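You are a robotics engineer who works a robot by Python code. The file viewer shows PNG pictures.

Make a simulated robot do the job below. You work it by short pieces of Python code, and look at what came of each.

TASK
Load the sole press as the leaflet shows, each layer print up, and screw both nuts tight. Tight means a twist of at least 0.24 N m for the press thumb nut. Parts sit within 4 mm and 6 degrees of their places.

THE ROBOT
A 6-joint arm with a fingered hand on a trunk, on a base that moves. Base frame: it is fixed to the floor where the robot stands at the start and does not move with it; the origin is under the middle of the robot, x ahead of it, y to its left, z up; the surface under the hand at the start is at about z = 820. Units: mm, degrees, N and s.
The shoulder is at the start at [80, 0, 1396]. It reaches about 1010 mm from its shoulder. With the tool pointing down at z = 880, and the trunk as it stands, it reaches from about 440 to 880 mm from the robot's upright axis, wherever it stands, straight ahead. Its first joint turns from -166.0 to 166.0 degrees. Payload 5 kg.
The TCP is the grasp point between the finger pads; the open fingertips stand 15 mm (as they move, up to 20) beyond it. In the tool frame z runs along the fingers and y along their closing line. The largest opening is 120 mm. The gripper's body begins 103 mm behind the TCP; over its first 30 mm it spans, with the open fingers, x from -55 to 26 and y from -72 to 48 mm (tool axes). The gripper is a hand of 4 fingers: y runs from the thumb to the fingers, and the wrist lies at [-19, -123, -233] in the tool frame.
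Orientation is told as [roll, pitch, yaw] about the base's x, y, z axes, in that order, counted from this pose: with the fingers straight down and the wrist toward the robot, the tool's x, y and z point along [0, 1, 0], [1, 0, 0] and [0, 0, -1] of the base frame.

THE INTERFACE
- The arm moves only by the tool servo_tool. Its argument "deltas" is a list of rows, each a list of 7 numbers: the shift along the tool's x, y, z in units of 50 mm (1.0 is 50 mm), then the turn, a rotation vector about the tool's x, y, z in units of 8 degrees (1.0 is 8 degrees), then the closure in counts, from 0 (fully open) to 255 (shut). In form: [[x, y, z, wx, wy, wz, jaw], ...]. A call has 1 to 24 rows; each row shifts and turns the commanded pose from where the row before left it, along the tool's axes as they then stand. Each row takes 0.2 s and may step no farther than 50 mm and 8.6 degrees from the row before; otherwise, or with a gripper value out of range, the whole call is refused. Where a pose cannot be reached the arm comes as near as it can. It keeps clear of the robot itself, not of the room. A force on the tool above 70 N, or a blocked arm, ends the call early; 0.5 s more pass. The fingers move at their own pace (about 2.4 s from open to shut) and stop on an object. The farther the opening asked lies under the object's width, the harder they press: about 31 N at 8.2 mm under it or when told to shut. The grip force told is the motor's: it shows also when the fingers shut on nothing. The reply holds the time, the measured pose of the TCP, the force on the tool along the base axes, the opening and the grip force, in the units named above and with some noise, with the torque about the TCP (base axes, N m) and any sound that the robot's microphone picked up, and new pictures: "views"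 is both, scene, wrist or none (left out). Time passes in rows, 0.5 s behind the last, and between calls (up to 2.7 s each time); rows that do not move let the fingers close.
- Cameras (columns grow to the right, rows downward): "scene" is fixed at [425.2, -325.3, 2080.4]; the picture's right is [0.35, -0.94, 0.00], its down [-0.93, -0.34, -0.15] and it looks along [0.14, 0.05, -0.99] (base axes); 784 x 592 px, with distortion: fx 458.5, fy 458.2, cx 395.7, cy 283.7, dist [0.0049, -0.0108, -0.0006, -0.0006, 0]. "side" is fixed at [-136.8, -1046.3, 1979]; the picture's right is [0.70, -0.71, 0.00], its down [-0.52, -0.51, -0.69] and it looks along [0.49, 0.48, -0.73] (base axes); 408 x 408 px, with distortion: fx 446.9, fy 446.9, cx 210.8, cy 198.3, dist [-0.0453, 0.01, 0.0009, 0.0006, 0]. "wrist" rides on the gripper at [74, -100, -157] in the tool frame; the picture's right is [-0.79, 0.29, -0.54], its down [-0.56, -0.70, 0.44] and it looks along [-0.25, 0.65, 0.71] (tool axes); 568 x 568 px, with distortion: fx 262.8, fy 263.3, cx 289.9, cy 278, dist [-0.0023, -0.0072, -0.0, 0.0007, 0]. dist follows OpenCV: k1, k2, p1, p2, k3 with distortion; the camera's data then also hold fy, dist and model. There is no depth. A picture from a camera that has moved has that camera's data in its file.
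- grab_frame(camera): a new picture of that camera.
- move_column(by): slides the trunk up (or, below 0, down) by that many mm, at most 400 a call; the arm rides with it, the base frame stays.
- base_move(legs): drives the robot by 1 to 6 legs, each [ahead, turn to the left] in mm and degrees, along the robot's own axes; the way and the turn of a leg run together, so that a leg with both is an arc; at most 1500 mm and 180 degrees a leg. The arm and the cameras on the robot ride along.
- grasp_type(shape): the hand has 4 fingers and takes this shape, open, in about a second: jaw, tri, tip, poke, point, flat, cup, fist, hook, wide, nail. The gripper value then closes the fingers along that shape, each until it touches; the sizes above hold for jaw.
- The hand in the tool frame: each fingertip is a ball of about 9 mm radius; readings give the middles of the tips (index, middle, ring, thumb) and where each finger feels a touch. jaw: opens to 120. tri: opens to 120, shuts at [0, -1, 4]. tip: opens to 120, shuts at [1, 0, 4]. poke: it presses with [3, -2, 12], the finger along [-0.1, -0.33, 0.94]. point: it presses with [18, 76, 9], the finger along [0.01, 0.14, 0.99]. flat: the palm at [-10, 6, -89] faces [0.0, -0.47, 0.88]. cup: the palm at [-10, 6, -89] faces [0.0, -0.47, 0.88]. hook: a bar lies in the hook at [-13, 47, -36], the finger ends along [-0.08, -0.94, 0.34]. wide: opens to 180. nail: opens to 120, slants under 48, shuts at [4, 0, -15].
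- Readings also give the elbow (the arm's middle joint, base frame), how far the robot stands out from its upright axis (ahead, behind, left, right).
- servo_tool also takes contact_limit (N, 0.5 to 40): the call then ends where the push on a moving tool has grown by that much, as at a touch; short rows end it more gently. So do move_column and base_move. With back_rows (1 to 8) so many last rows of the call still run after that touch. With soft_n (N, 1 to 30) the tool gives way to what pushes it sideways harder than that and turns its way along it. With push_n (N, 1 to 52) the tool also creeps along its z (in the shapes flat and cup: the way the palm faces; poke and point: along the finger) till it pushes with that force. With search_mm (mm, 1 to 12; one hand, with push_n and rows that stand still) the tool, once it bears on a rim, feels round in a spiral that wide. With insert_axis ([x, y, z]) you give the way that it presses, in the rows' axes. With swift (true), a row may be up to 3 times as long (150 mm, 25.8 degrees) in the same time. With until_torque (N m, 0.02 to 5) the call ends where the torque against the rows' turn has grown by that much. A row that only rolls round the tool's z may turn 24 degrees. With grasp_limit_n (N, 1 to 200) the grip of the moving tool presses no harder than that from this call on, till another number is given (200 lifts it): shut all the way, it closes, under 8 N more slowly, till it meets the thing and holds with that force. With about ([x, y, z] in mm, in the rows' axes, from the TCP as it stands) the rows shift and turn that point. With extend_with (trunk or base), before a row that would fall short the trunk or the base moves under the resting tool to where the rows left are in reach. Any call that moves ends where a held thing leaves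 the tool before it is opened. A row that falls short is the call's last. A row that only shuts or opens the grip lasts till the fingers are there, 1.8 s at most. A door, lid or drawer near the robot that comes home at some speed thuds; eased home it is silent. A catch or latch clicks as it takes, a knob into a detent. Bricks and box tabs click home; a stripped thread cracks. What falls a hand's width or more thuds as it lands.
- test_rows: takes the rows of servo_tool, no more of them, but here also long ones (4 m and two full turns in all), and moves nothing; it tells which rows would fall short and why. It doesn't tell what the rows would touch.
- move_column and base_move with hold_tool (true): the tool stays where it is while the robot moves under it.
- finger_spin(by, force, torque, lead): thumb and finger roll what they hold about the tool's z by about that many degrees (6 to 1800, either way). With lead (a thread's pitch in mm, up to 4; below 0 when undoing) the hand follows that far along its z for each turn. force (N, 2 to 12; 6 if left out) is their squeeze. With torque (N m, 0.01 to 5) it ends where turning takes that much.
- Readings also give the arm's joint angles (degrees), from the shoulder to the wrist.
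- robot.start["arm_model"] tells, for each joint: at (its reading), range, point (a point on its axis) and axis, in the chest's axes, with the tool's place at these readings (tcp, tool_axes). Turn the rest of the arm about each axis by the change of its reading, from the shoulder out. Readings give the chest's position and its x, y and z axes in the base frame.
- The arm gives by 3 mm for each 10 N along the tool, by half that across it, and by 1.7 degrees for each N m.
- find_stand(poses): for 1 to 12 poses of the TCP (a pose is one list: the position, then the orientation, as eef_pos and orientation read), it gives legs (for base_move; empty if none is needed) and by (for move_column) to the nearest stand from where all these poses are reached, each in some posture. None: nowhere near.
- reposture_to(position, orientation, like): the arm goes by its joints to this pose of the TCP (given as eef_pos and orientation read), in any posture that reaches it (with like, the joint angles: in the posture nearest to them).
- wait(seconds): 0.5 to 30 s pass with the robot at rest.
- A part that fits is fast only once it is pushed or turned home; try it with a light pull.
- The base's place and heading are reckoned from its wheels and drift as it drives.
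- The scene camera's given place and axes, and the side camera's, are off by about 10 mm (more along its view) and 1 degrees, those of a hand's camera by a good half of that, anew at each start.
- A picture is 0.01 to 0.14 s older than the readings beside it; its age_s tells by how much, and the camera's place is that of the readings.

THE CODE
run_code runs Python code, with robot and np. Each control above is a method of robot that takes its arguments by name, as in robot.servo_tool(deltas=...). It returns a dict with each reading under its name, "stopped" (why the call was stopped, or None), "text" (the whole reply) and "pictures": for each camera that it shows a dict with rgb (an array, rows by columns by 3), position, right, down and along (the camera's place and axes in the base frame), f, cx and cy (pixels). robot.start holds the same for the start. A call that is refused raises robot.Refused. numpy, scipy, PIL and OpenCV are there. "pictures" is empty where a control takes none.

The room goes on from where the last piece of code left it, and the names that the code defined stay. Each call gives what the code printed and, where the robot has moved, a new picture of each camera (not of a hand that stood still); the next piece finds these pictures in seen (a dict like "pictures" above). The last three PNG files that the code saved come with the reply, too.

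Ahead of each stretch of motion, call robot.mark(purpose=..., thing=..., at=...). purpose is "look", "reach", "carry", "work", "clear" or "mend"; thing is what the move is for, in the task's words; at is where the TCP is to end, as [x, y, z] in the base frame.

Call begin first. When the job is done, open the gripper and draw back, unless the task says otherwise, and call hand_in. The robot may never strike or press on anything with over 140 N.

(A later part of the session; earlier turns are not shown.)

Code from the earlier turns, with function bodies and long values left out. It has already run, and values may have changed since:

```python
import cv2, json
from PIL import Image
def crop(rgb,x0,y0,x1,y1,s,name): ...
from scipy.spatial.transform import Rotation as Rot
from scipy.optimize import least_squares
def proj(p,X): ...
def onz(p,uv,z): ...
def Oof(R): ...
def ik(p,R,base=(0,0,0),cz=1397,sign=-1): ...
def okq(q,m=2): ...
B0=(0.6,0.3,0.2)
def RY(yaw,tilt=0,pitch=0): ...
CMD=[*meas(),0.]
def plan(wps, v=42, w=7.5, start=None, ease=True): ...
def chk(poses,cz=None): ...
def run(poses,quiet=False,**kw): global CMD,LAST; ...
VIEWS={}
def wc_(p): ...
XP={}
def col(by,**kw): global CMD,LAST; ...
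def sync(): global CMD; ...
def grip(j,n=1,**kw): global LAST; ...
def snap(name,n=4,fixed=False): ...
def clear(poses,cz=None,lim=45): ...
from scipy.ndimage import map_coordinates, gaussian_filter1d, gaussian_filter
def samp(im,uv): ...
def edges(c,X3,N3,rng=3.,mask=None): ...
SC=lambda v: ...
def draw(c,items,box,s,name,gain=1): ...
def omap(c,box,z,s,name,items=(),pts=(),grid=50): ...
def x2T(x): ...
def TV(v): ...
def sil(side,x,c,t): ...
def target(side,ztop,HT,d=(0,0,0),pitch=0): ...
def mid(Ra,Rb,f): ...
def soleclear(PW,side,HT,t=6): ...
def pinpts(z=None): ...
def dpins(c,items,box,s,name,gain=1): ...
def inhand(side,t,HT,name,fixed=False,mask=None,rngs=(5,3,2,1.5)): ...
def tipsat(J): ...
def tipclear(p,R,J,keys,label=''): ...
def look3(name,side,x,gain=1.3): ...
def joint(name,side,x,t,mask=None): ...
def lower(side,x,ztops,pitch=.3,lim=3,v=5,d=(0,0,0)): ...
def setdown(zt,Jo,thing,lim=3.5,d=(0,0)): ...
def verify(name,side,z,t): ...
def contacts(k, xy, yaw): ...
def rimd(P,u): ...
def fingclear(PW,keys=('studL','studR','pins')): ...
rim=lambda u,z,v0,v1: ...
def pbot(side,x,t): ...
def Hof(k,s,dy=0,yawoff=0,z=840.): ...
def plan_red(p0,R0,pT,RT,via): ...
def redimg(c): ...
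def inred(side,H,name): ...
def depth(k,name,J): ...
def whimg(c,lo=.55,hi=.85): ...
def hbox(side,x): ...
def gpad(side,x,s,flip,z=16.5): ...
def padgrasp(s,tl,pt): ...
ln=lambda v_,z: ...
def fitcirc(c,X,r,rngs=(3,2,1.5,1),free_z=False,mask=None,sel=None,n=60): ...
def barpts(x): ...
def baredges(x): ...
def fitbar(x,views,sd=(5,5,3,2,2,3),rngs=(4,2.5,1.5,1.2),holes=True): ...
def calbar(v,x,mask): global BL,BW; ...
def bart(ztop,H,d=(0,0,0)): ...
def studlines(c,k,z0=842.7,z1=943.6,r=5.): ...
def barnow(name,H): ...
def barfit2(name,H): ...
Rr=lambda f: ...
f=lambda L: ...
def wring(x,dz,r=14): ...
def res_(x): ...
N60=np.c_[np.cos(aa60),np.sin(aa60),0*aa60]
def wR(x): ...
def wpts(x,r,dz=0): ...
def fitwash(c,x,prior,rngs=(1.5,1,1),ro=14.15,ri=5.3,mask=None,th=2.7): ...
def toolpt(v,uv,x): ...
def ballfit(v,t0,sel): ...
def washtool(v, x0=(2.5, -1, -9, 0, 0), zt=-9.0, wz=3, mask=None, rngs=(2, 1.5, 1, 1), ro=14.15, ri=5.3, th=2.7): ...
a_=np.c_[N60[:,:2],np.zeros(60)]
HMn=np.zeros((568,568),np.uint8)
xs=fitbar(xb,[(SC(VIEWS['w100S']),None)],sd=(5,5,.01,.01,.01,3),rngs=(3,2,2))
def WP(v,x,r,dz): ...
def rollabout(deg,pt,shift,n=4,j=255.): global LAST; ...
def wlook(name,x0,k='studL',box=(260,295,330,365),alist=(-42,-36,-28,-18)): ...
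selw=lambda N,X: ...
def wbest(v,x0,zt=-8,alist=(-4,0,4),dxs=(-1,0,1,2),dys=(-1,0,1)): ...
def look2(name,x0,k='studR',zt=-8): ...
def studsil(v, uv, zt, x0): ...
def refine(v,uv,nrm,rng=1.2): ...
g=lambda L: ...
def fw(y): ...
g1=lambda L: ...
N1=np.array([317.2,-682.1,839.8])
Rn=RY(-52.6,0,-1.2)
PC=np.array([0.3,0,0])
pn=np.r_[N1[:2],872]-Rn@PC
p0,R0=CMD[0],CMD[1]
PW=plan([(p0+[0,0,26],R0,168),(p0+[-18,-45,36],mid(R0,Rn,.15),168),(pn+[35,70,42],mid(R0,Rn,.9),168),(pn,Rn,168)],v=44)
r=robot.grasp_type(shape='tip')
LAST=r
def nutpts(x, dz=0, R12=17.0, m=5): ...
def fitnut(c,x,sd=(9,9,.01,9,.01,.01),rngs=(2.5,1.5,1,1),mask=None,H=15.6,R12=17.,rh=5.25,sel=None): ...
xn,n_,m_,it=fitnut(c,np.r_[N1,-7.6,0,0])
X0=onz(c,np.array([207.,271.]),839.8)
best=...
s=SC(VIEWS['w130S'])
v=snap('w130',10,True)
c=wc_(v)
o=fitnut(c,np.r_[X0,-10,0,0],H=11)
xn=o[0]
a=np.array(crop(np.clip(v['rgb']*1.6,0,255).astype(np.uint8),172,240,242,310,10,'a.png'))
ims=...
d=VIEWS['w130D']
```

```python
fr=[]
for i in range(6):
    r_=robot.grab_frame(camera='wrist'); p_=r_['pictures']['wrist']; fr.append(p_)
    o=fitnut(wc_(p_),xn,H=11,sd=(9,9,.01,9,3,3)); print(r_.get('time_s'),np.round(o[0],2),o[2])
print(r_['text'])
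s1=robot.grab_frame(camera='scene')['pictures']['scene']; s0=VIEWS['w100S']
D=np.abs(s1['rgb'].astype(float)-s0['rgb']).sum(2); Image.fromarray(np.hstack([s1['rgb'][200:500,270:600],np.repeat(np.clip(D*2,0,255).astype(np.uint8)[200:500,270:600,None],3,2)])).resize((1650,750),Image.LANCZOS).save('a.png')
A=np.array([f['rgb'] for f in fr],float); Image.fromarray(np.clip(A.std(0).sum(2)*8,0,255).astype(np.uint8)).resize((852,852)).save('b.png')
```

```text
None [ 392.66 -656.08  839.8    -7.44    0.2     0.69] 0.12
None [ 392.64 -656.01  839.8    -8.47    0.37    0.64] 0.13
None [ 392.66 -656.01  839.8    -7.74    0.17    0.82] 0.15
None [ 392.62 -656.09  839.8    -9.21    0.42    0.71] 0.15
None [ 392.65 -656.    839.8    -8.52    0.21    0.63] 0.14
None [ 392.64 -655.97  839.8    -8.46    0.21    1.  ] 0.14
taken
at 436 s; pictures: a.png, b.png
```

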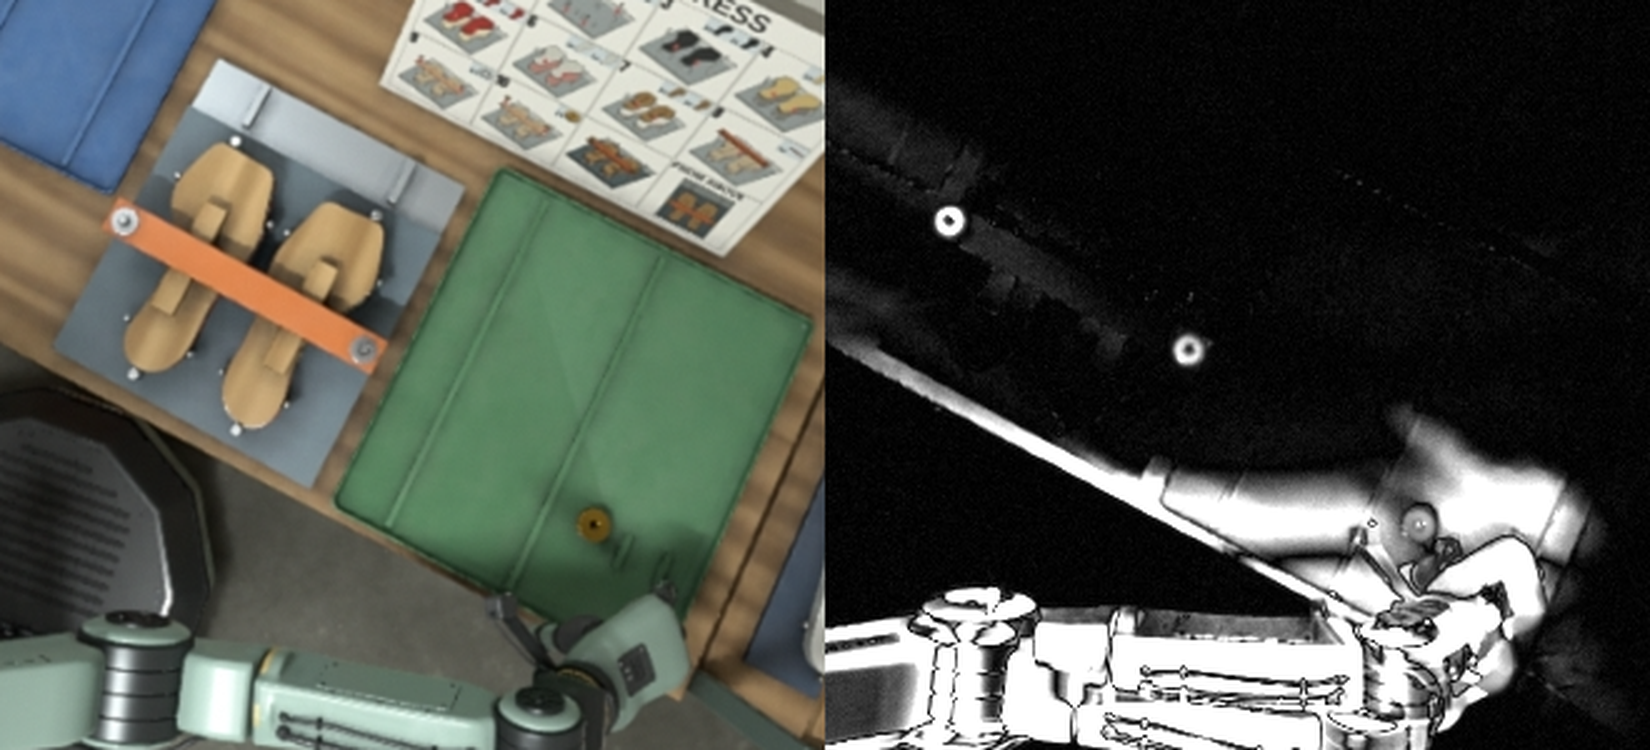

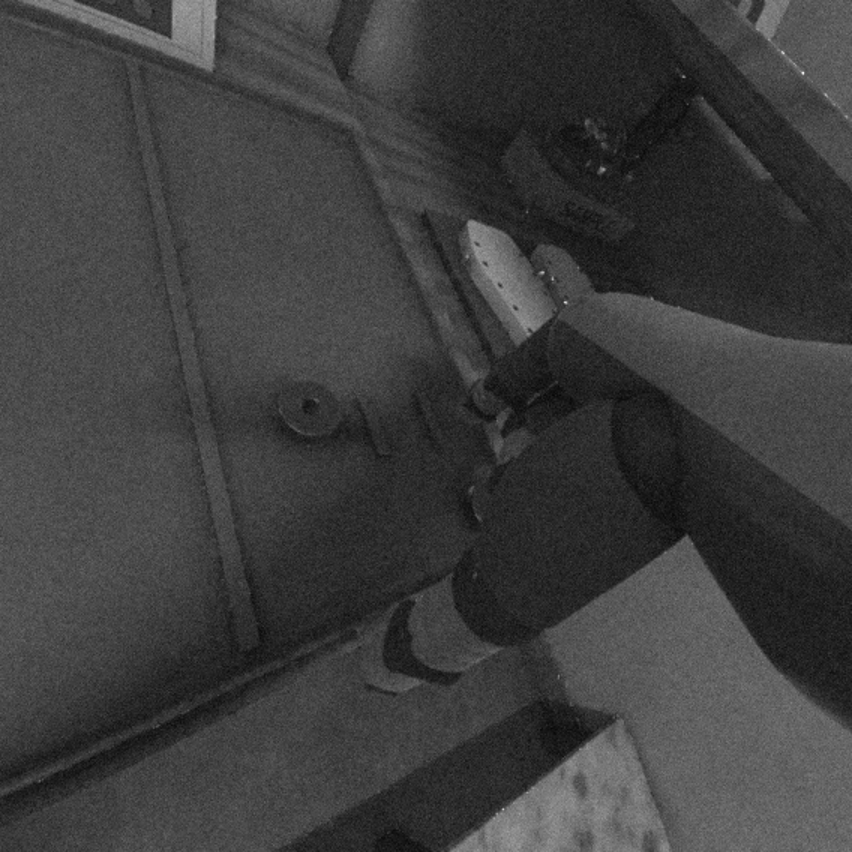

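```python
Rn=RY(-53.3,0,-1.2); pn=np.r_[392.6,-656.0,861]-Rn@PC
robot.mark(purpose='reach',thing='press thumb nut',at=[float(pn[0]),float(pn[1]),840.])
sync(); p0,R0=CMD[0],CMD[1]
PW=plan([((p0+pn)/2+[0,0,5],Rn,157),(pn,Rn,157)],v=12); run(PW)
v=snap('w131',6); c=wc_(v); print(v['eef'],LAST['fingertips'])
HMt=np.zeros((568,568),np.uint8)
def tipmask(v,r0=11.5):
    c=wc_(v); M=np.zeros((568,568),np.uint8); cv2.fillPoly(M,[np.array([(568,225),(410,190),(375,200),(345,260),(318,345),(312,385),(350,425),(455,365),(500,440),(568,490)])],1)
    for t,b in ((v['tips'][0],[0,7,-22]),(v['tips'][3],[0,-12,-26])):
        for f in np.linspace(0,1,8):
            X=v['eef']+v['R']@(np.array(t)+f*np.array(b)); uv=proj(c,X); rad=(r0+(f*2.5))*c['f']/((X-c['position'])@c['along']); cv2.circle(M,(int(round(uv[0])),int(round(uv[1]))),int(rad+.5),1,-1)
    return M
xn,n_,m_,it=fitnut(c,xn,H=11,mask=tipmask(v)); print(xn,n_,m_,v['R'].T@(xn[:3]-v['eef']))
draw(c,it,(220,270,380,430),6,'a.png',1.3)
```

```text
stopped=None | time_s=437.8 | eef_pos=[392.0, -655.2, 859.9] | orientation=[-0.4, -1.2, -53.3] | contact_force=[-0.1, 0.3, -0.5] | ft_torque=[0.02, 0.01, -0.02] | opening=46.7 | finger_force=0.0 | joint angles=[68.6, 35.8, 0.0, 71.0, 9.7, -69.7, -15.7] | cz 1337.0
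  err [-0.51 -1.79 -0.29] [-0.34  0.34  0.05]
[ 391.85 -657.97  860.71] [[-0.3, 32.2, 4.4], [-11.6, -5.4, -54.7], [-33.1, -8.3, -65.1], [-0.2, -31.9, 4.4]]
[ 391.16 -658.12  839.8    -4.53    0.     -0.  ] [29, 16, 48] 0.16 [-0.47 -0.75 20.91]
at 438 s; pictures: scene, wrist, side, a.png
```

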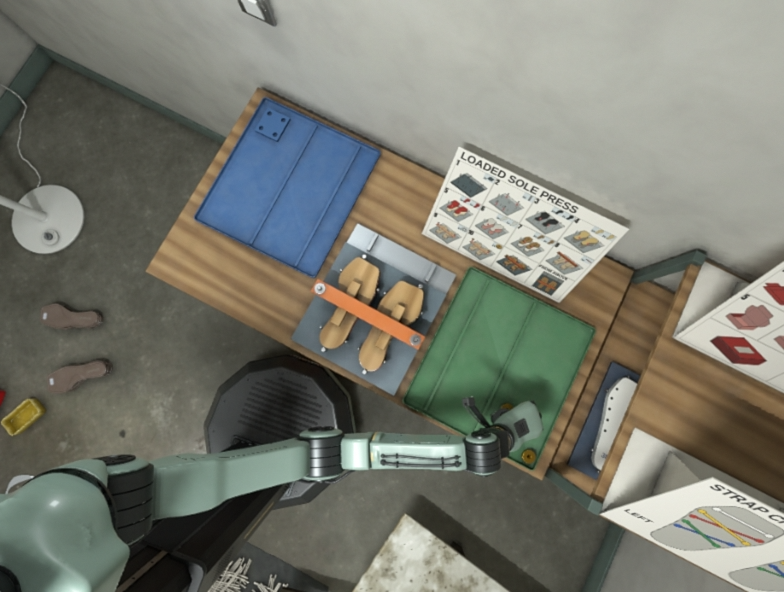

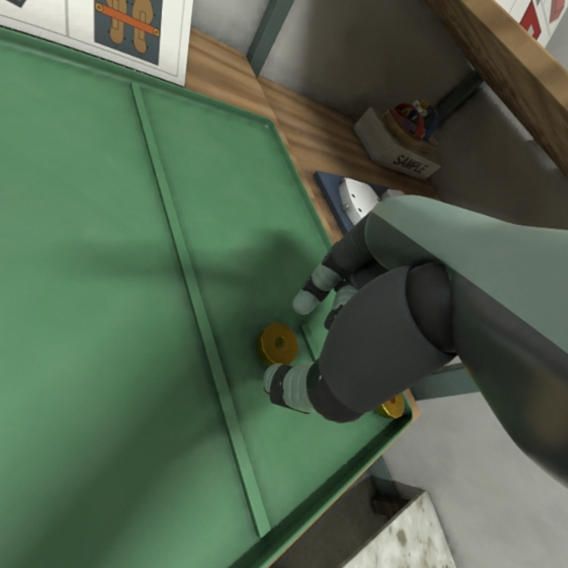

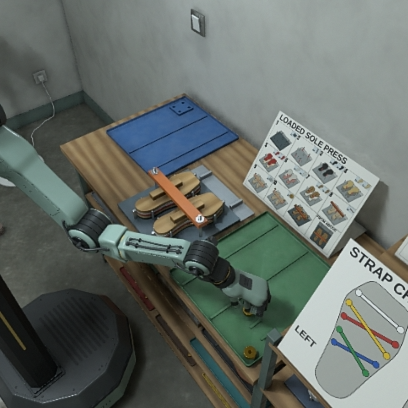

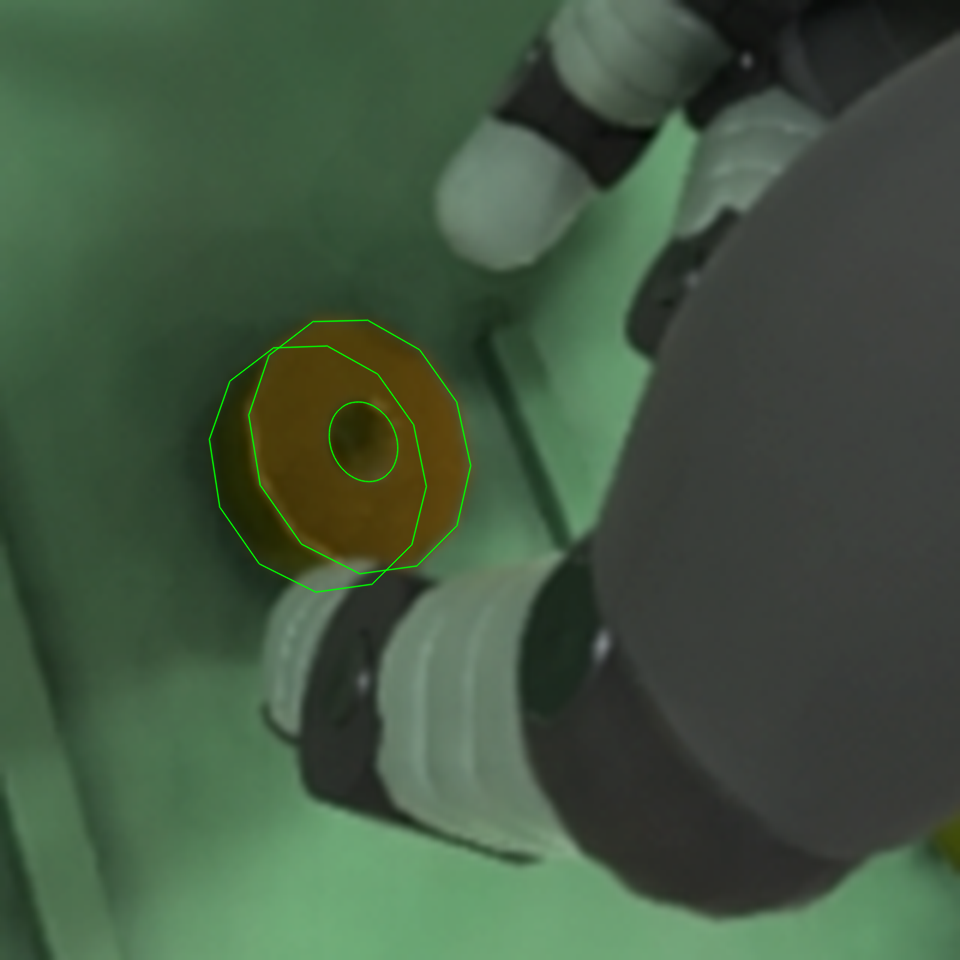

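```python
col(-20.2,contact_limit=2); print(LAST['text'].split('joint angles')[0].split('fingertips')[1])
v=snap('w132',4); c=wc_(v); xn,n_,m_,it=fitnut(c,xn,H=11,mask=tipmask(v)); t=v['R'].T@(xn[:3]-v['eef']); print(v['eef'],xn,n_,m_,t)
if abs(t[0])<2.5 and t[2]<3:
    r=grip(255,3,grasp_limit_n=12); print(r.get('mean force'))
    v=snap('w133',8); c=wc_(v); xn,n_,m_,it=fitnut(c,xn,H=11,mask=tipmask(v),sd=(9,9,.01,9,3,3)); print(v['eef'],xn,n_,m_,v['R'].T@(xn[:3]-v['eef']))
draw(c,it,(240,280,350,390),8,'a.png',1.5)
```

```text
stopped=None | time_s=439.6 | eef_pos=[390.8, -657.3, 839.8] | orientation=[-0.3, -1.3, -53.3] | contact_force=[0.2, -0.3, 0.6] | ft_torque=[0.03, 0.02, 0.0] | opening=46.9 | finger_force=0.0 | joint angles=[68.6, 35.9, 0.0, 70.6, 9.8, -69.5, -15.8] | cz 1317.1
  err [-0.34 -1.97  0.2 ]
: [[-0.3, 32.2, 4.4], [-11.6, -5.4, -54.7], [-33.1, -8.3, -65.1], [-0.2, -31.9, 4.4]]
touch: [-, -, -, [5.4, -38.1, 14.8]]

[ 392.02 -658.15  841.  ] [ 391.26 -658.05  839.8    -6.62    0.     -0.  ] [29, 18, 50] 0.28 [-0.54 -0.56  1.19]
stopped=None | time_s=441.7 | eef_pos=[390.9, -657.2, 839.8] | orientation=[-0.3, -1.3, -53.3] | contact_force=[0.5, 1.3, 1.0] | ft_torque=[-0.02, -0.01, 0.01] | opening=28.8 | finger_force=5.5 | joint angles=[68.6, 35.9, 0.0, 70.6, 9.8, -69.5, -15.8] | cz 1317.1
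  tips [[0.7, 24.2, 4.5], [-11.3, -4.0, -66.5], [-33.1, -6.6, -75.5], [-0.4, -24.6, 3.8]] {'touch': [[2.3, 17.2, 5.3], None, None, [0.5, -18.4, 5.3]]}
[-0.09, 0.1, 0.58]
[ 392.15 -657.96  841.01] [ 392.65 -658.97  839.8    -6.54   -2.29   -1.5 ] [15, 11, 29] 0.16 [-0.2   1.08  1.23]
at 442 s; pictures: scene, wrist, side, a.png
```

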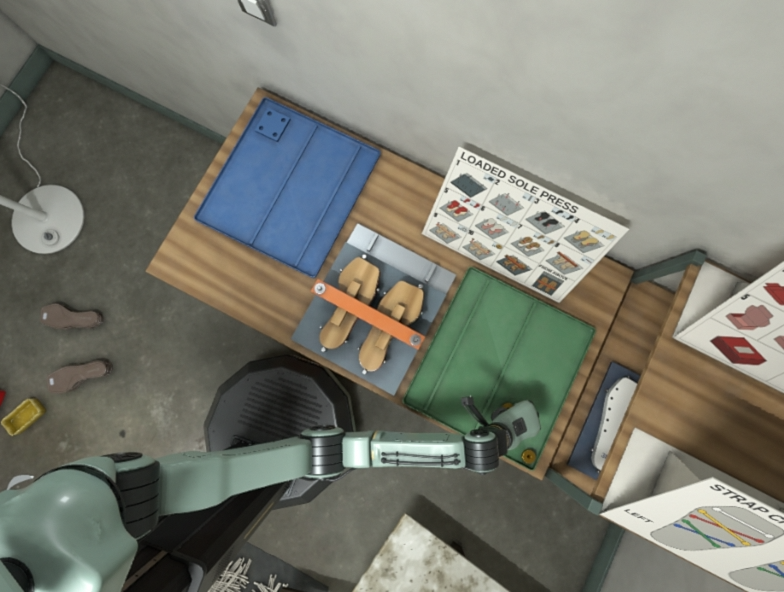

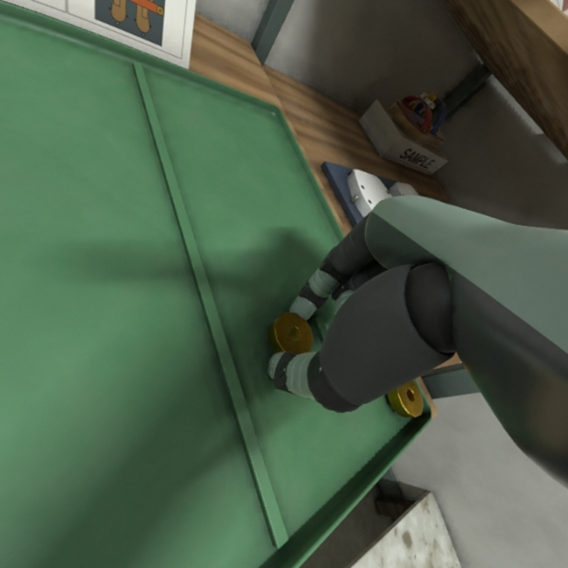

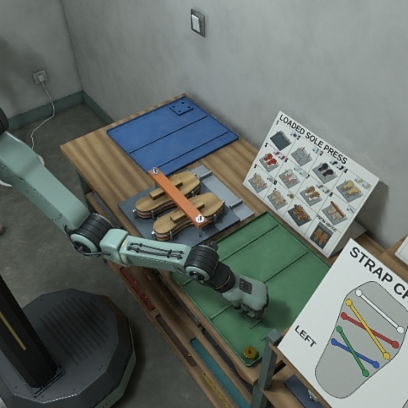

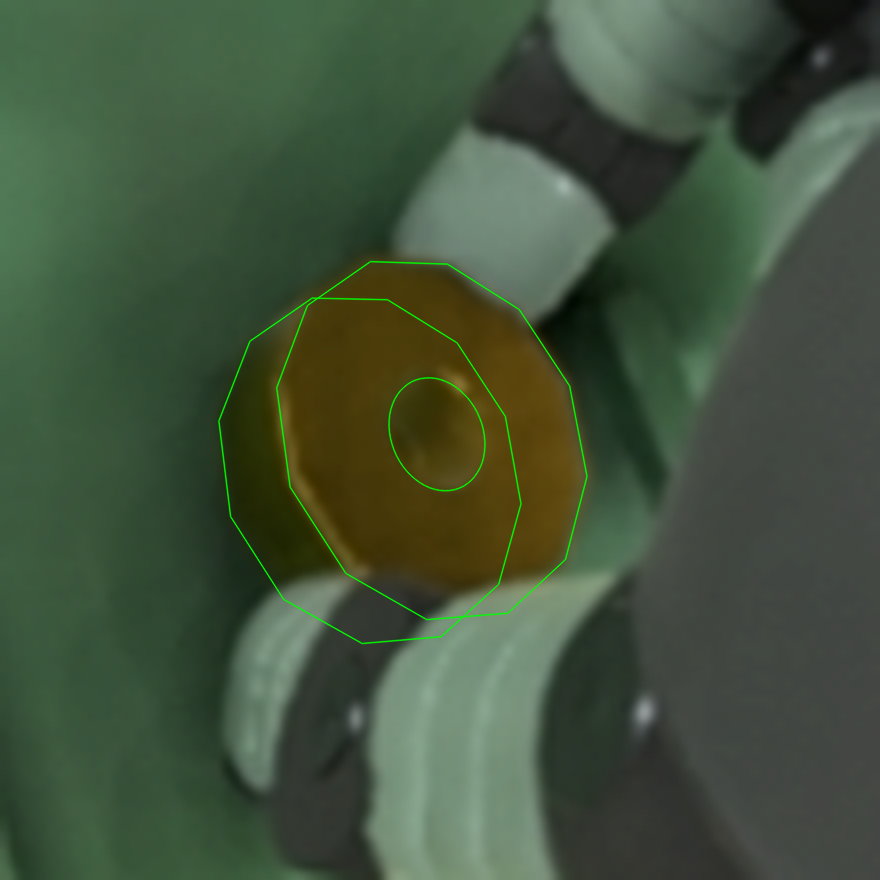

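```python
robot.mark(purpose='carry',thing='press thumb nut',at=[float(XP['studR'][0]),float(XP['studR'][1]),958.])
col(80); print(LAST['text'].split('joint angles')[0].split('opening')[1])
def nuttool(v,zt=0.,x0=(0.3,0.3),yaws=(-10,0,10),H=11,sdt=5):
    c=wc_(v); M=tipmask(v); X=v['eef']+v['R']@np.r_[x0,zt]; yw=Oof(v['R'])[2]+15; best=None
    for dy in yaws:
        o=fitnut(c,np.r_[X,yw+dy,0,0],H=H,mask=M,sd=(9,9,.01,9,sdt,sdt),rngs=(2,1.5,1,1)); sc=sum(o[1])-150*o[2]
        if best is None or sc>best[0]: best=(sc,o)
    x,n_,m_,it=best[1]; Rr=nutpts(x)[3]; print('nut',np.round(x,2),n_,m_,'top in tool',v['R'].T@(x[:3]-v['eef']),'axis in tool',np.degrees(v['R'].T@-Rr[:,2])[:2]); return x,it,Rr
v=snap('w134',8); c=wc_(v); xn,it,Rr=nuttool(v); draw(c,it,(240,280,350,390),8,'a.png',1.5)
for k in ('studL','studR'):
    print(k,[(y,okq(ik(np.r_[XP[k][:2],958],RY(y),B0,1385))) for y in range(90,-150,-15) if okq(ik(np.r_[XP[k][:2],958],RY(y),B0,1385))])
    for y in (60,30,0,-30,-60,-90): print('  ',y,np.round(ik(np.r_[XP[k][:2],958],RY(y),B0,1385)))
```

```text
stopped=None | time_s=443.2 | eef_pos=[392.4, -658.4, 918.9] | orientation=[-0.3, -1.2, -53.2] | contact_force=[-0.5, -0.3, -0.8] | ft_torque=[0.02, 0.01, 0.0] | opening=29.3 | finger_force=11.7 | joint angles=[68.6, 35.9, 0.0, 70.7, 9.8, -69.6, -15.8] | cz 1396.1
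  err [-0.58 -1.08 -2.54]
: 29.3
finger_force: 11.7
shape: tip
fingertips: [[1.0, 23.0, 4.5], [-10.4, -1.5, -69.5], [-33.4, -5.3, -77.8], [-0.1, -23.5, 3.1]]
touch: [[1.3, 17.6, 4.2], -, -, [1.7, -17.1, 4.4]]

nut [ 393.03 -657.1   918.27  -42.1     3.39    5.  ] [15, 12, 60] 0.21 top in tool [1.09 0.62 0.  ] axis in tool [-1.67 -6.93]
studL [(30, np.True_), (15, np.True_), (0, np.True_), (-15, np.True_), (-30, np.True_), (-45, np.True_), (-60, np.True_)]
   60 [  29.   18.    0.  111.   44. -119.  -64.]
   30 [  28.   10.    0.  122.   32. -107.  -41.]
   0 [ 21.   4.   0. 130.  13. -99. -15.]
   -30 [ 10.   3.   0. 131. -12. -99.  14.]
   -60 [   1.    7.    0.  126.  -33. -109.   41.]
   -90 [  -3.   14.    0.  116.  -46. -123.   65.]
studR [(30, np.True_), (15, np.True_), (0, np.True_), (-15, np.True_), (-30, np.True_), (-45, np.True_), (-60, np.True_), (-75, np.True_), (-90, np.True_), (-105, np.True_)]
   60 [  54.   37.    0.   78.   41. -124.  -93.]
   30 [  56.   29.    0.   93.   40. -112.  -67.]
   0 [  55.   21.    0.  106.   30. -101.  -42.]
   -30 [ 49.  15.   0. 115.  11. -94. -14.]
   -60 [ 40.  14.   0. 116. -12. -95.  15.]
   -90 [  33.   18.    0.  110.  -31. -104.   43.]
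at 443 s; pictures: scene, wrist, side, a.png
```

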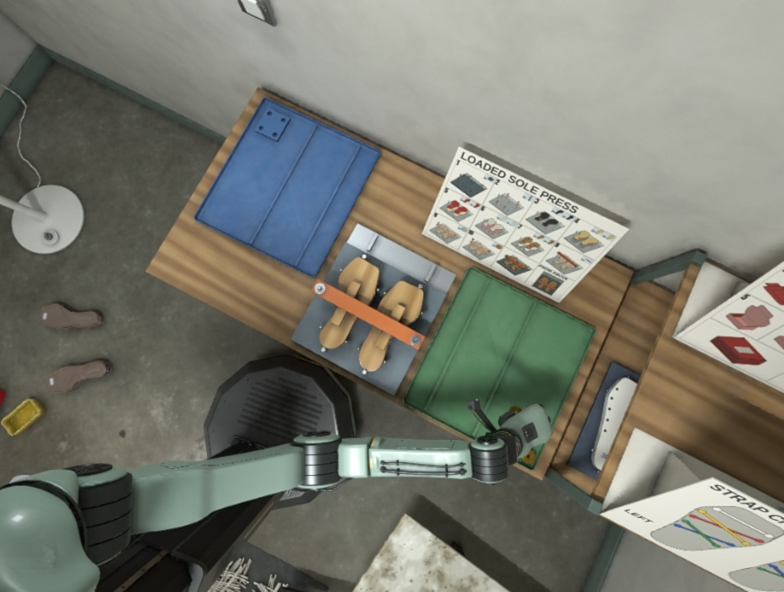

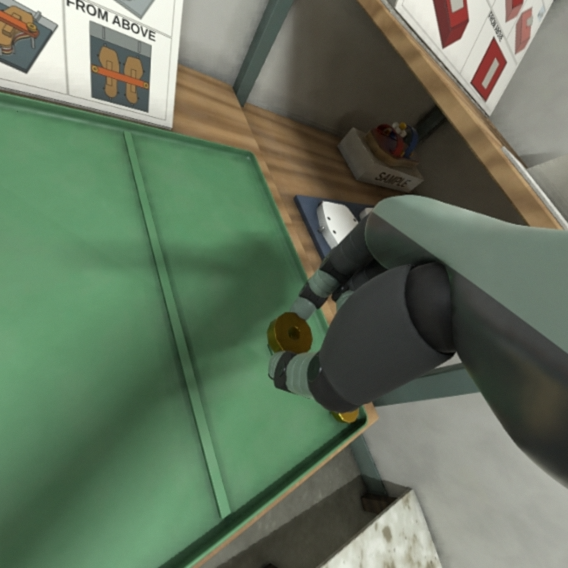

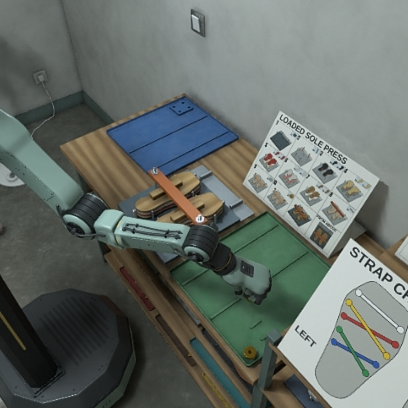

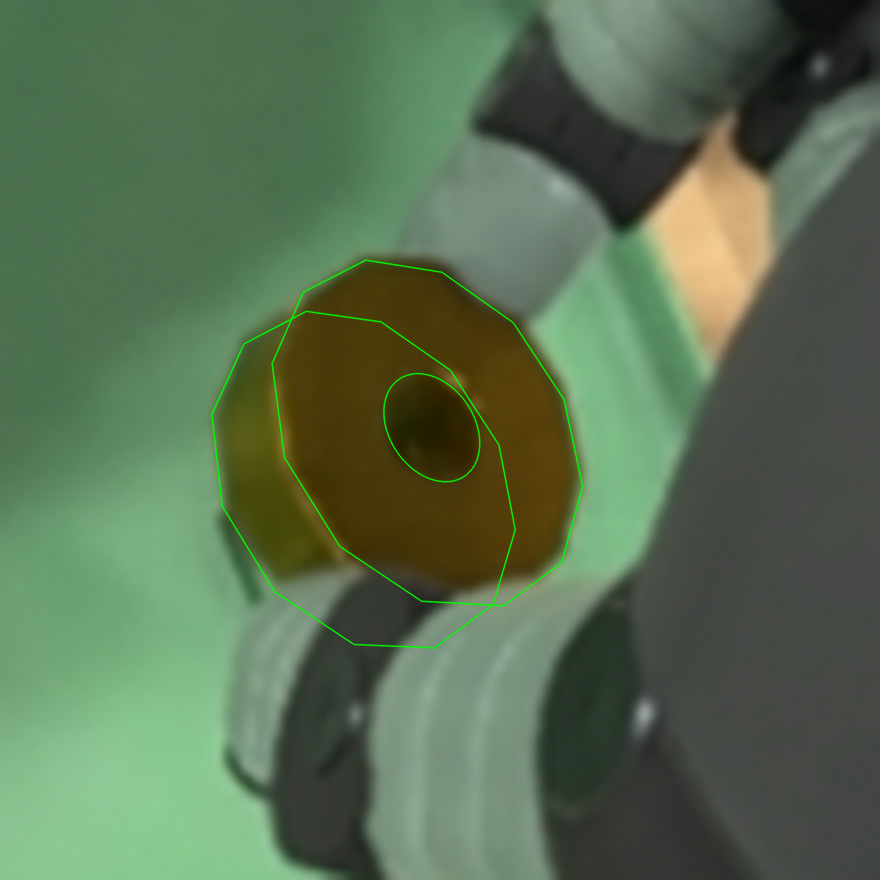

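```python
def thumbmask(v):
    c=wc_(v); M=np.zeros((568,568),np.uint8); cv2.fillPoly(M,[np.array([(568,225),(410,190),(375,200),(352,275),(326,325),(316,352),(312,385),(350,425),(455,365),(500,440),(568,490)])],1)
    t=np.array(v['tips'][3])
    for f in np.linspace(0,1,12):
        X=v['eef']+v['R']@(t+f*np.array([0,-13,-26])); uv=proj(c,X); rad=(11.3+f*2.5)*c['f']/((X-c['position'])@c['along']); cv2.circle(M,(int(round(uv[0])),int(round(uv[1]))),int(rad+.5),1,-1)
    cv2.fillPoly(M,[np.array([(290,350),(320,349),(320,390),(290,390)])],1)
    return M
def fitnut2(c,x,sd,mask=None,rngs=(2,1.5,1,1),par=(17.1,11.,5.3),free=False,wh=.5):
    x=np.r_[x,par].astype(float); x0=x.copy(); sd=np.r_[sd,[3,3,3] if free else [.001]*3]
    def G(y):
        a=nutpts(y,0,y[6],7); b=nutpts(y,-y[7],y[6],7); return [(a[0],a[1]),(b[0],b[1]),(y[:3]+y[8]*N60[::2]@a[3].T,N60[::2]@a[3].T)]
    for rng in rngs:
        E=[]
        for gi,(P,N) in enumerate(G(x)):
            uv=proj(c,P)
            if gi<2:
                Rr=nutpts(x)[3]; tg=proj(c,P+np.cross(Rr[:,2],N)*.5)-uv; nn=np.c_[tg[:,1],-tg[:,0]]/np.linalg.norm(tg,axis=1,keepdims=True)
                t=np.arange(-rng-1,rng+1.01,.1); pr=samp(c['rgb'],uv[:,None]+t[None,:,None]*nn[:,None]); g_=np.linalg.norm(gaussian_filter1d(pr,5,axis=1,order=1),axis=2)*10; g_[:,:10]=0; g_[:,-10:]=0
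                k=np.argmax(g_,1); e=uv+t[k][:,None]*nn; ok=(g_.max(1)>5)&(k>10)&(k<len(t)-11)
                if mask is not None: ok&=mask[uv[:,1].round().astype(int).clip(0,567),uv[:,0].round().astype(int).clip(0,567)]==0
                fac=np.sum(N*(c['position']-P),1)/np.linalg.norm(c['position']-P,axis=1); ok&=(fac<0) if gi==0 else (fac>.03)
            else: e,nn,ok=edges(c,P,N,rng,mask)
            E.append((e,nn,ok))
        s=least_squares(lambda y:np.concatenate([np.sum((proj(c,P)-e)*nn,1)[ok]*w for (P,N),(e,nn,ok),w in zip(G(y),E,(1,1,wh))]+[(y-x0)/sd*.3]),x,loss='cauchy',f_scale=.3,x_scale=np.minimum(sd,1)); x=s.x
    return x,[int(e[2].sum()) for e in E],np.median(abs(s.fun)).round(2),[nutpts(x,0,x[6])[2],nutpts(x,-x[7],x[6])[2],G(x)[2][0]]
for n,X in (('w119',N1),('w121',N1),('w123',N1),('w130',X0),('w131',[391.2,-658.1,839.8]),('w132',[391.2,-658.1,839.8]),('w133',[392.6,-658.9,839.8])):
    vv=VIEWS[n]; o=fitnut2(wc_(vv),np.r_[X,-7.6,0,0],(9,9,.01,9,.01,.01),thumbmask(vv) if n>'w130' else None,free=True); o2=fitnut2(wc_(vv),np.r_[X,-7.6,0,0],(9,9,.01,9,9,9),thumbmask(vv) if n>'w130' else None); print(n,np.round(o[0][[0,1,3,6,7,8]],2),o[1:3],'tilt fit',np.round(o2[0][4:6],1))
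```

```text
w119 [ 318.11 -681.97   -7.69   17.09   10.93    5.26] ([49, 28, 30], np.float64(0.09)) tilt fit [-0.5 -0.5]
w121 [ 317.58 -682.14   -8.18   17.11   10.26    5.27] ([49, 27, 30], np.float64(0.09)) tilt fit [ 0.9 -0.8]
w123 [ 316.63 -681.79   -7.57   17.08   11.37    5.27] ([49, 28, 30], np.float64(0.1)) tilt fit [-0.7  0.2]
w130 [ 392.45 -655.87   -7.72   17.15   10.21    4.94] ([49, 35, 30], np.float64(0.09)) tilt fit [1.6 0.7]
w131 [ 391.43 -657.99   -9.24   17.07   10.1     4.79] ([35, 24, 29], np.float64(0.09)) tilt fit [ 2.  -1.6]
w132 [ 391.18 -658.13   -9.18   17.47   10.47    5.06] ([39, 23, 25], np.float64(0.13)) tilt fit [-2.3 -2.7]
w133 [ 392.58 -658.98   -7.16   17.57    9.79    5.14] ([40, 16, 15], np.float64(0.11)) tilt fit [-1.   1.3]
at 443 s; pictures: none, as the robot has not moved
```

```python
NP=(17.15,10.3,5.1)
def nuttool(v,zt=0.,x0=(0.6,0.5),yaws=(-10,0,10),sdt=4,yaw0=None):
    c=wc_(v); M=thumbmask(v); X=v['eef']+v['R']@np.r_[x0,zt]; yw=Oof(v['R'])[2]+15 if yaw0 is None else yaw0; best=None
    for dy in yaws:
        o=fitnut2(c,np.r_[X,yw+dy,0,0],(9,9,.01,9,sdt,sdt),M,par=NP); sc=sum(o[1])-150*o[2]
        if best is None or sc>best[0]: best=(sc,o)
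    x,n_,m_,it=best[1]; Rr=nutpts(x)[3]; print('nut',np.round(x[:6],2),n_,m_,'top in tool',v['R'].T@(x[:3]-v['eef']),'axis in tool',np.degrees(v['R'].T@-Rr[:,2])[:2]); return x,it,Rr
for n in ('w133','w134'): nuttool(VIEWS[n])
Rs=RY(15,0,-0.5); ps=XP['studR']+[0,0,15.8+24]-Rs@[.7,.5,0]
sync(); p0,R0=CMD[0],CMD[1]
PW=plan([([440,-520,968],mid(R0,Rs,.5),255),(ps,Rs,255)],v=36,w=7); chk(PW); clear(PW)
run(PW); print(LAST['text'].split('joint angles')[0].split('opening')[1])
v=snap('w135',10); c=wc_(v); print(v['eef']); xn,it,Rr=nuttool(v)
draw(c,it+[XP['studR']+3.9*a_,XP['studR']+14*a_-[0,0,16]],(220,290,340,400),8,'a.png',1.2)
```

```text
nut [ 392.81 -658.05  841.01  -37.44   -1.03    0.35] [42, 16, 15] 0.14 top in tool [0.48 0.47 0.  ] axis in tool [-0.44 -0.66]
nut [ 392.75 -657.07  918.27  -36.78    0.67   -0.73] [40, 18, 30] 0.09 top in tool [ 0.89  0.43 -0.  ] axis in tool [ 1.3  -1.34]
11 rows; q min [  56.   26.    0.   73.   12. -108.  -53.] max [ 69.  35.   0. 101.  37. -72. -19.]
clearance {}
stopped=None | time_s=445.7 | eef_pos=[481.9, -368.1, 985.6] | orientation=[-0.1, -0.4, 15.1] | contact_force=[0.5, -0.4, -0.9] | ft_torque=[-0.02, 0.02, -0.04] | opening=29.5 | finger_force=11.5 | joint angles=[55.6, 25.7, 0.0, 100.9, 37.0, -108.1, -53.0] | cz 1396.1
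  err [2.78 0.3  4.49] [-0.27 -0.08  0.09]
: 29.5
finger_force: 11.5
shape: tip
fingertips: [[1.0, 23.0, 4.5], [-10.4, -1.5, -69.5], [-33.4, -5.3, -77.8], [-0.1, -23.5, 3.1]]
touch: [[3.0, 16.9, 3.8], -, -, [1.2, -16.9, 3.8]]

[ 482.63 -368.29  987.91]
nut [ 482.97 -366.75  987.92   31.41   -0.43    2.98] [33, 19, 29] 0.11 top in tool [ 1.4   0.73 -0.  ] axis in tool [ 0.65 -3.49]
at 446 s; pictures: scene, wrist, side, a.png
```

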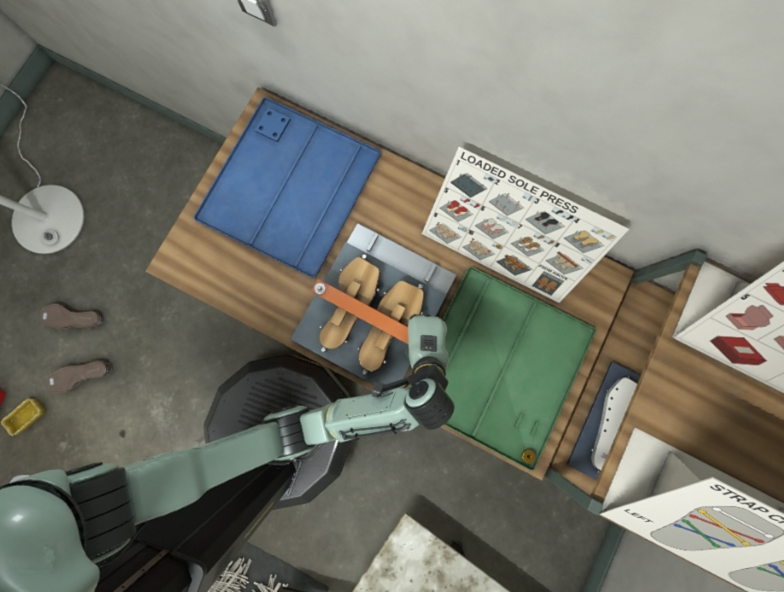

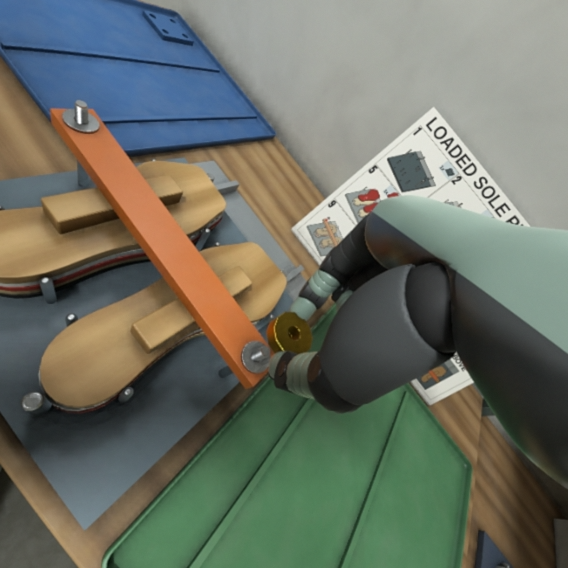

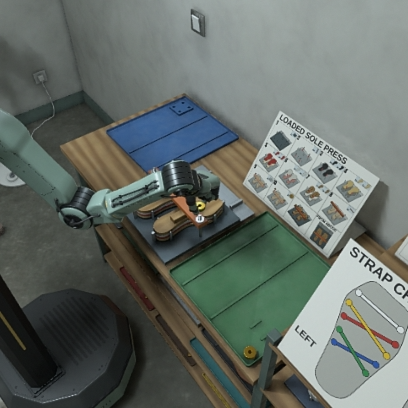

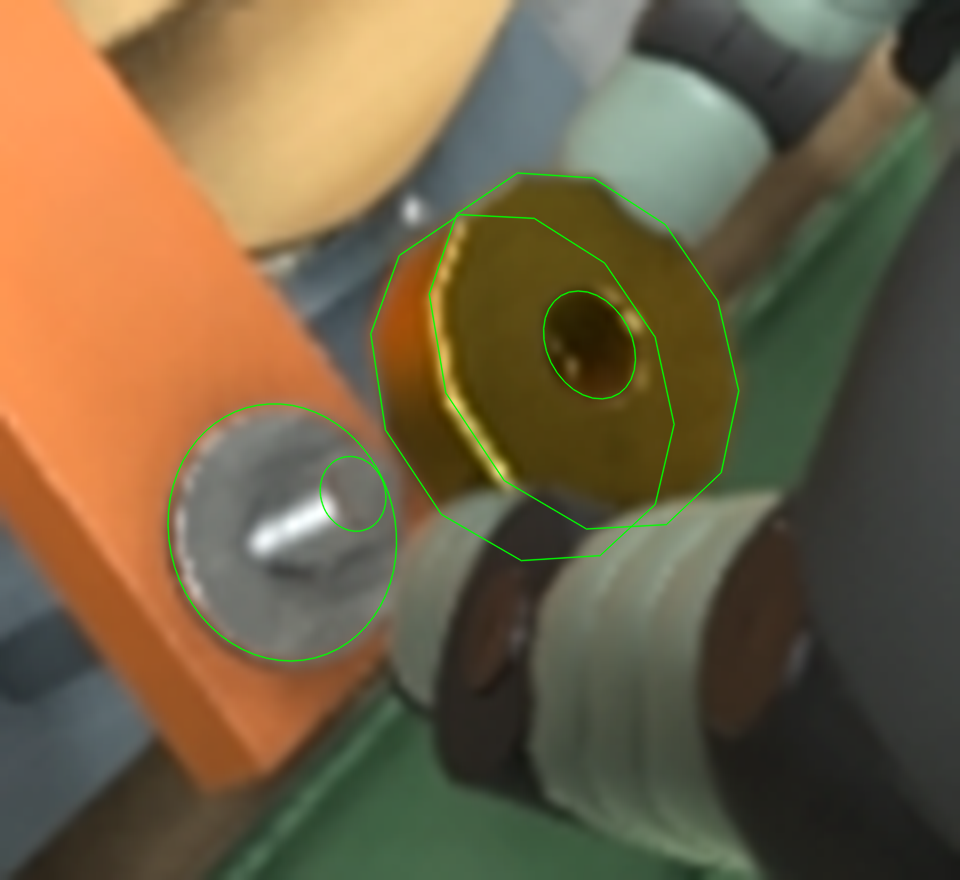

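```python
def fitW(v,S0,zw,mask=None,sel=None):
    # washer lying on the bar: centre from its outline (near side: lower edge, far side: top edge)
    c=wc_(v); X=np.r_[S0[:2],zw]; d=c['position']-X; d[2]=0; d/=np.linalg.norm(d); fac=N60@d; dz=np.where(fac>0,-2.8,0.)[:,None]*[0,0,1.]; r=14.05
    for rng in (2.5,1.5,1,1):
        e,nn,ok=edges(c,X+r*N60+dz,N60,rng,mask)
        if sel is not None: ok&=sel(X+r*N60+dz)
        s=least_squares(lambda y:np.sum((proj(c,np.r_[y,zw]+r*N60+dz)-e)*nn,1)[ok],X[:2],loss='cauchy',f_scale=.3); X[:2]=s.x
    return X,int(ok.sum()),np.median(abs(s.fun)).round(2),X+r*N60+dz
def nutmask(v,it):
    M=thumbmask(v); c=wc_(v); h=cv2.convexHull(np.round(proj(c,np.vstack(it[:2]))).astype(np.int32)); cv2.fillConvexPoly(M,h,1); return cv2.dilate(M,np.ones((5,5),np.uint8))
M=nutmask(v,it)
xb2=fitbar(np.r_[xs[:2],924.6,xs[3:]],[(c,M)],sd=(3,3,3,.3,.3,1),rngs=(3,2,1.2),holes=False); T=x2T(xb2); hR=T[:3,3]-135*T[:3,0]; print('bar hole R',hR)
Xw,n_,m_,P=fitW(v,hR,hR[2]+3,M); print('washer',Xw,n_,m_)
box=(236,335,276,375); crop(np.clip(v['rgb']*1.4,0,255).astype(np.uint8),*box,22,'a.png')
draw(c,[P,Xw+[0,0,16]+3.9*a_,Xw+5*a_],box,22,'b.png',1.4)
print('nut top - washer',xn[:3]-Xw,'nut bottom - washer',xn[:3]-15.8*Rr[:,2]-Xw)
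```

```text
[ 501.38 -234.56  926.18    0.01   -0.03   80.97] n [58, 5, 55, 2] med 0.1
bar hole R [ 480.18 -367.88  926.12]
washer [ 480.96 -368.9   929.12] 41 0.21
nut top - washer [ 2.01  2.15 58.8 ] nut bottom - washer [ 1.19  2.04 43.02]
at 446 s; pictures: a.png, b.png
```

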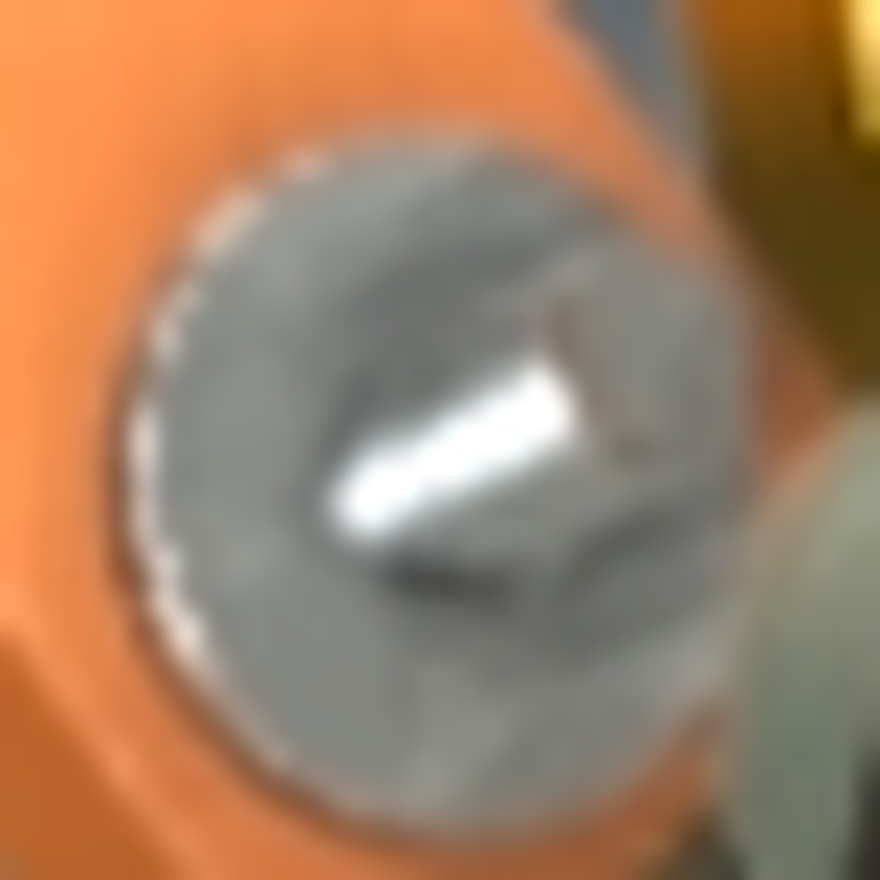

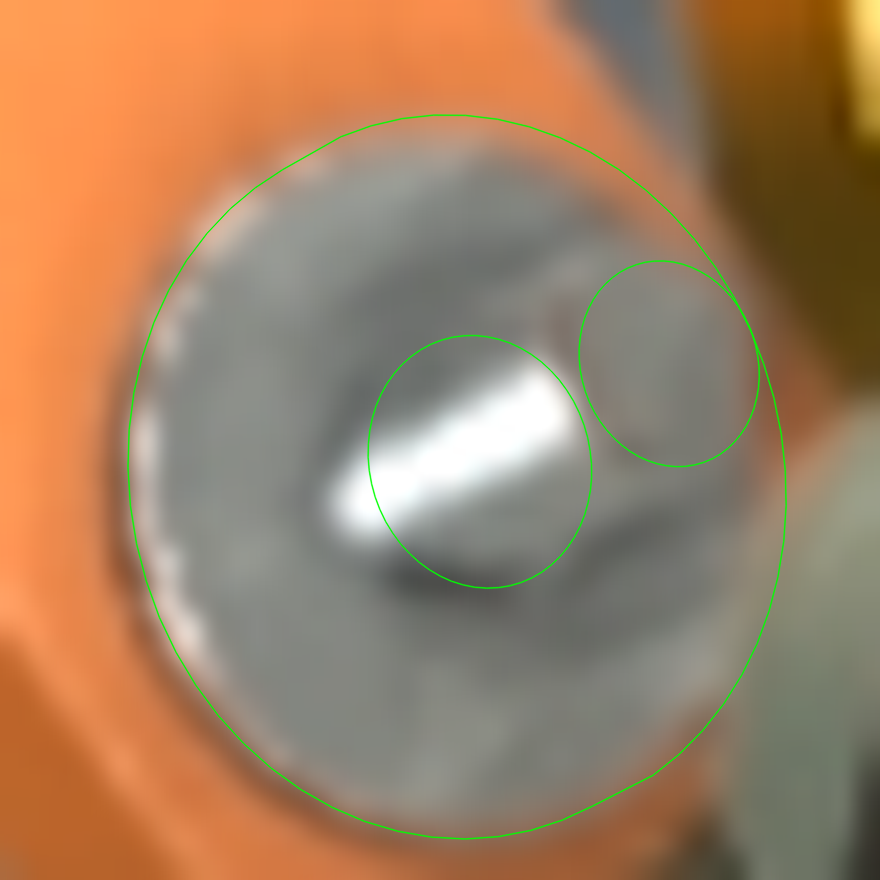

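```python
Sref=np.array([480.2,-368.6,945.1]); xbref=xb2.copy(); Tref=x2T(xbref); Sbar=np.linalg.inv(Tref)@np.r_[Sref,1]; print(Sbar)
sync(); p,R=CMD[0],CMD[1]; d_=np.array([-2.3,-1.8,-20.])
run([(p+d_*[.5,.5,.3],R,255),(p+d_*[.9,.9,.7],R,255),(p+d_*[1,1,.92],R,255),(p+d_,R,255)])
def lookN(name,Sb,zt=0.,yaw0=None,x0=(1.2,.6),box=(230,290,340,400)):
    v=snap(name,10); c=wc_(v); xn,it,Rr=nuttool(v,zt=zt,yaw0=yaw0,x0=x0); M=nutmask(v,it)
    xb2=fitbar(np.r_[xs[:2],924.8,xs[3:]],[(c,M)],sd=(3,3,3,.3,.3,1),rngs=(3,2,1.2),holes=False); S=(x2T(xb2)@Sb)[:3]
    print(v['eef'],'stud',S,'nut top - stud',xn[:3]-S,'nut bottom - stud',xn[:3]-15.8*Rr[:,2]-S)
    a=np.array(crop(np.clip(v['rgb']*1.3,0,255).astype(np.uint8),*box,7,'a.png')); draw(c,it+[S+14*a_-[0,0,16]]+barpts(xb2)[:1],box,7,'a.png',1.3); Image.fromarray(np.hstack([a,np.array(Image.open('a.png'))])).save('a.png')
    return v,xn,S
v,xn,S=lookN('w136',Sbar)
```

```text
[-135.7    -0.12   18.98    1.  ]
stopped=None | time_s=446.9 | eef_pos=[479.6, -371.3, 965.2] | orientation=[0.2, -0.5, 15.0] | contact_force=[-0.5, 0.2, -0.9] | ft_torque=[0.01, -0.02, -0.01] | opening=29.5 | finger_force=11.9 | joint angles=[56.0, 24.4, 0.0, 99.1, 36.7, -105.9, -54.9] | cz 1396.1
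  err [-2.   -0.43 -2.29] [ 0.29  0.08 -0.11]
nut [ 478.73 -368.95  965.63   32.51   -2.16    1.76] [35, 19, 30] 0.11 top in tool [1.41 0.8  0.  ] axis in tool [-1.64 -2.76]
[ 500.02 -234.18  924.45   -0.02   -0.02   80.91] n [58, 5, 53, 0] med 0.08
[ 478.33 -370.52  965.62] stud [ 478.7  -368.2   943.39] nut top - stud [ 0.03 -0.75 22.24] nut bottom - stud [-0.46 -1.35  6.46]
at 447 s; pictures: scene, wrist, side, a.png
```

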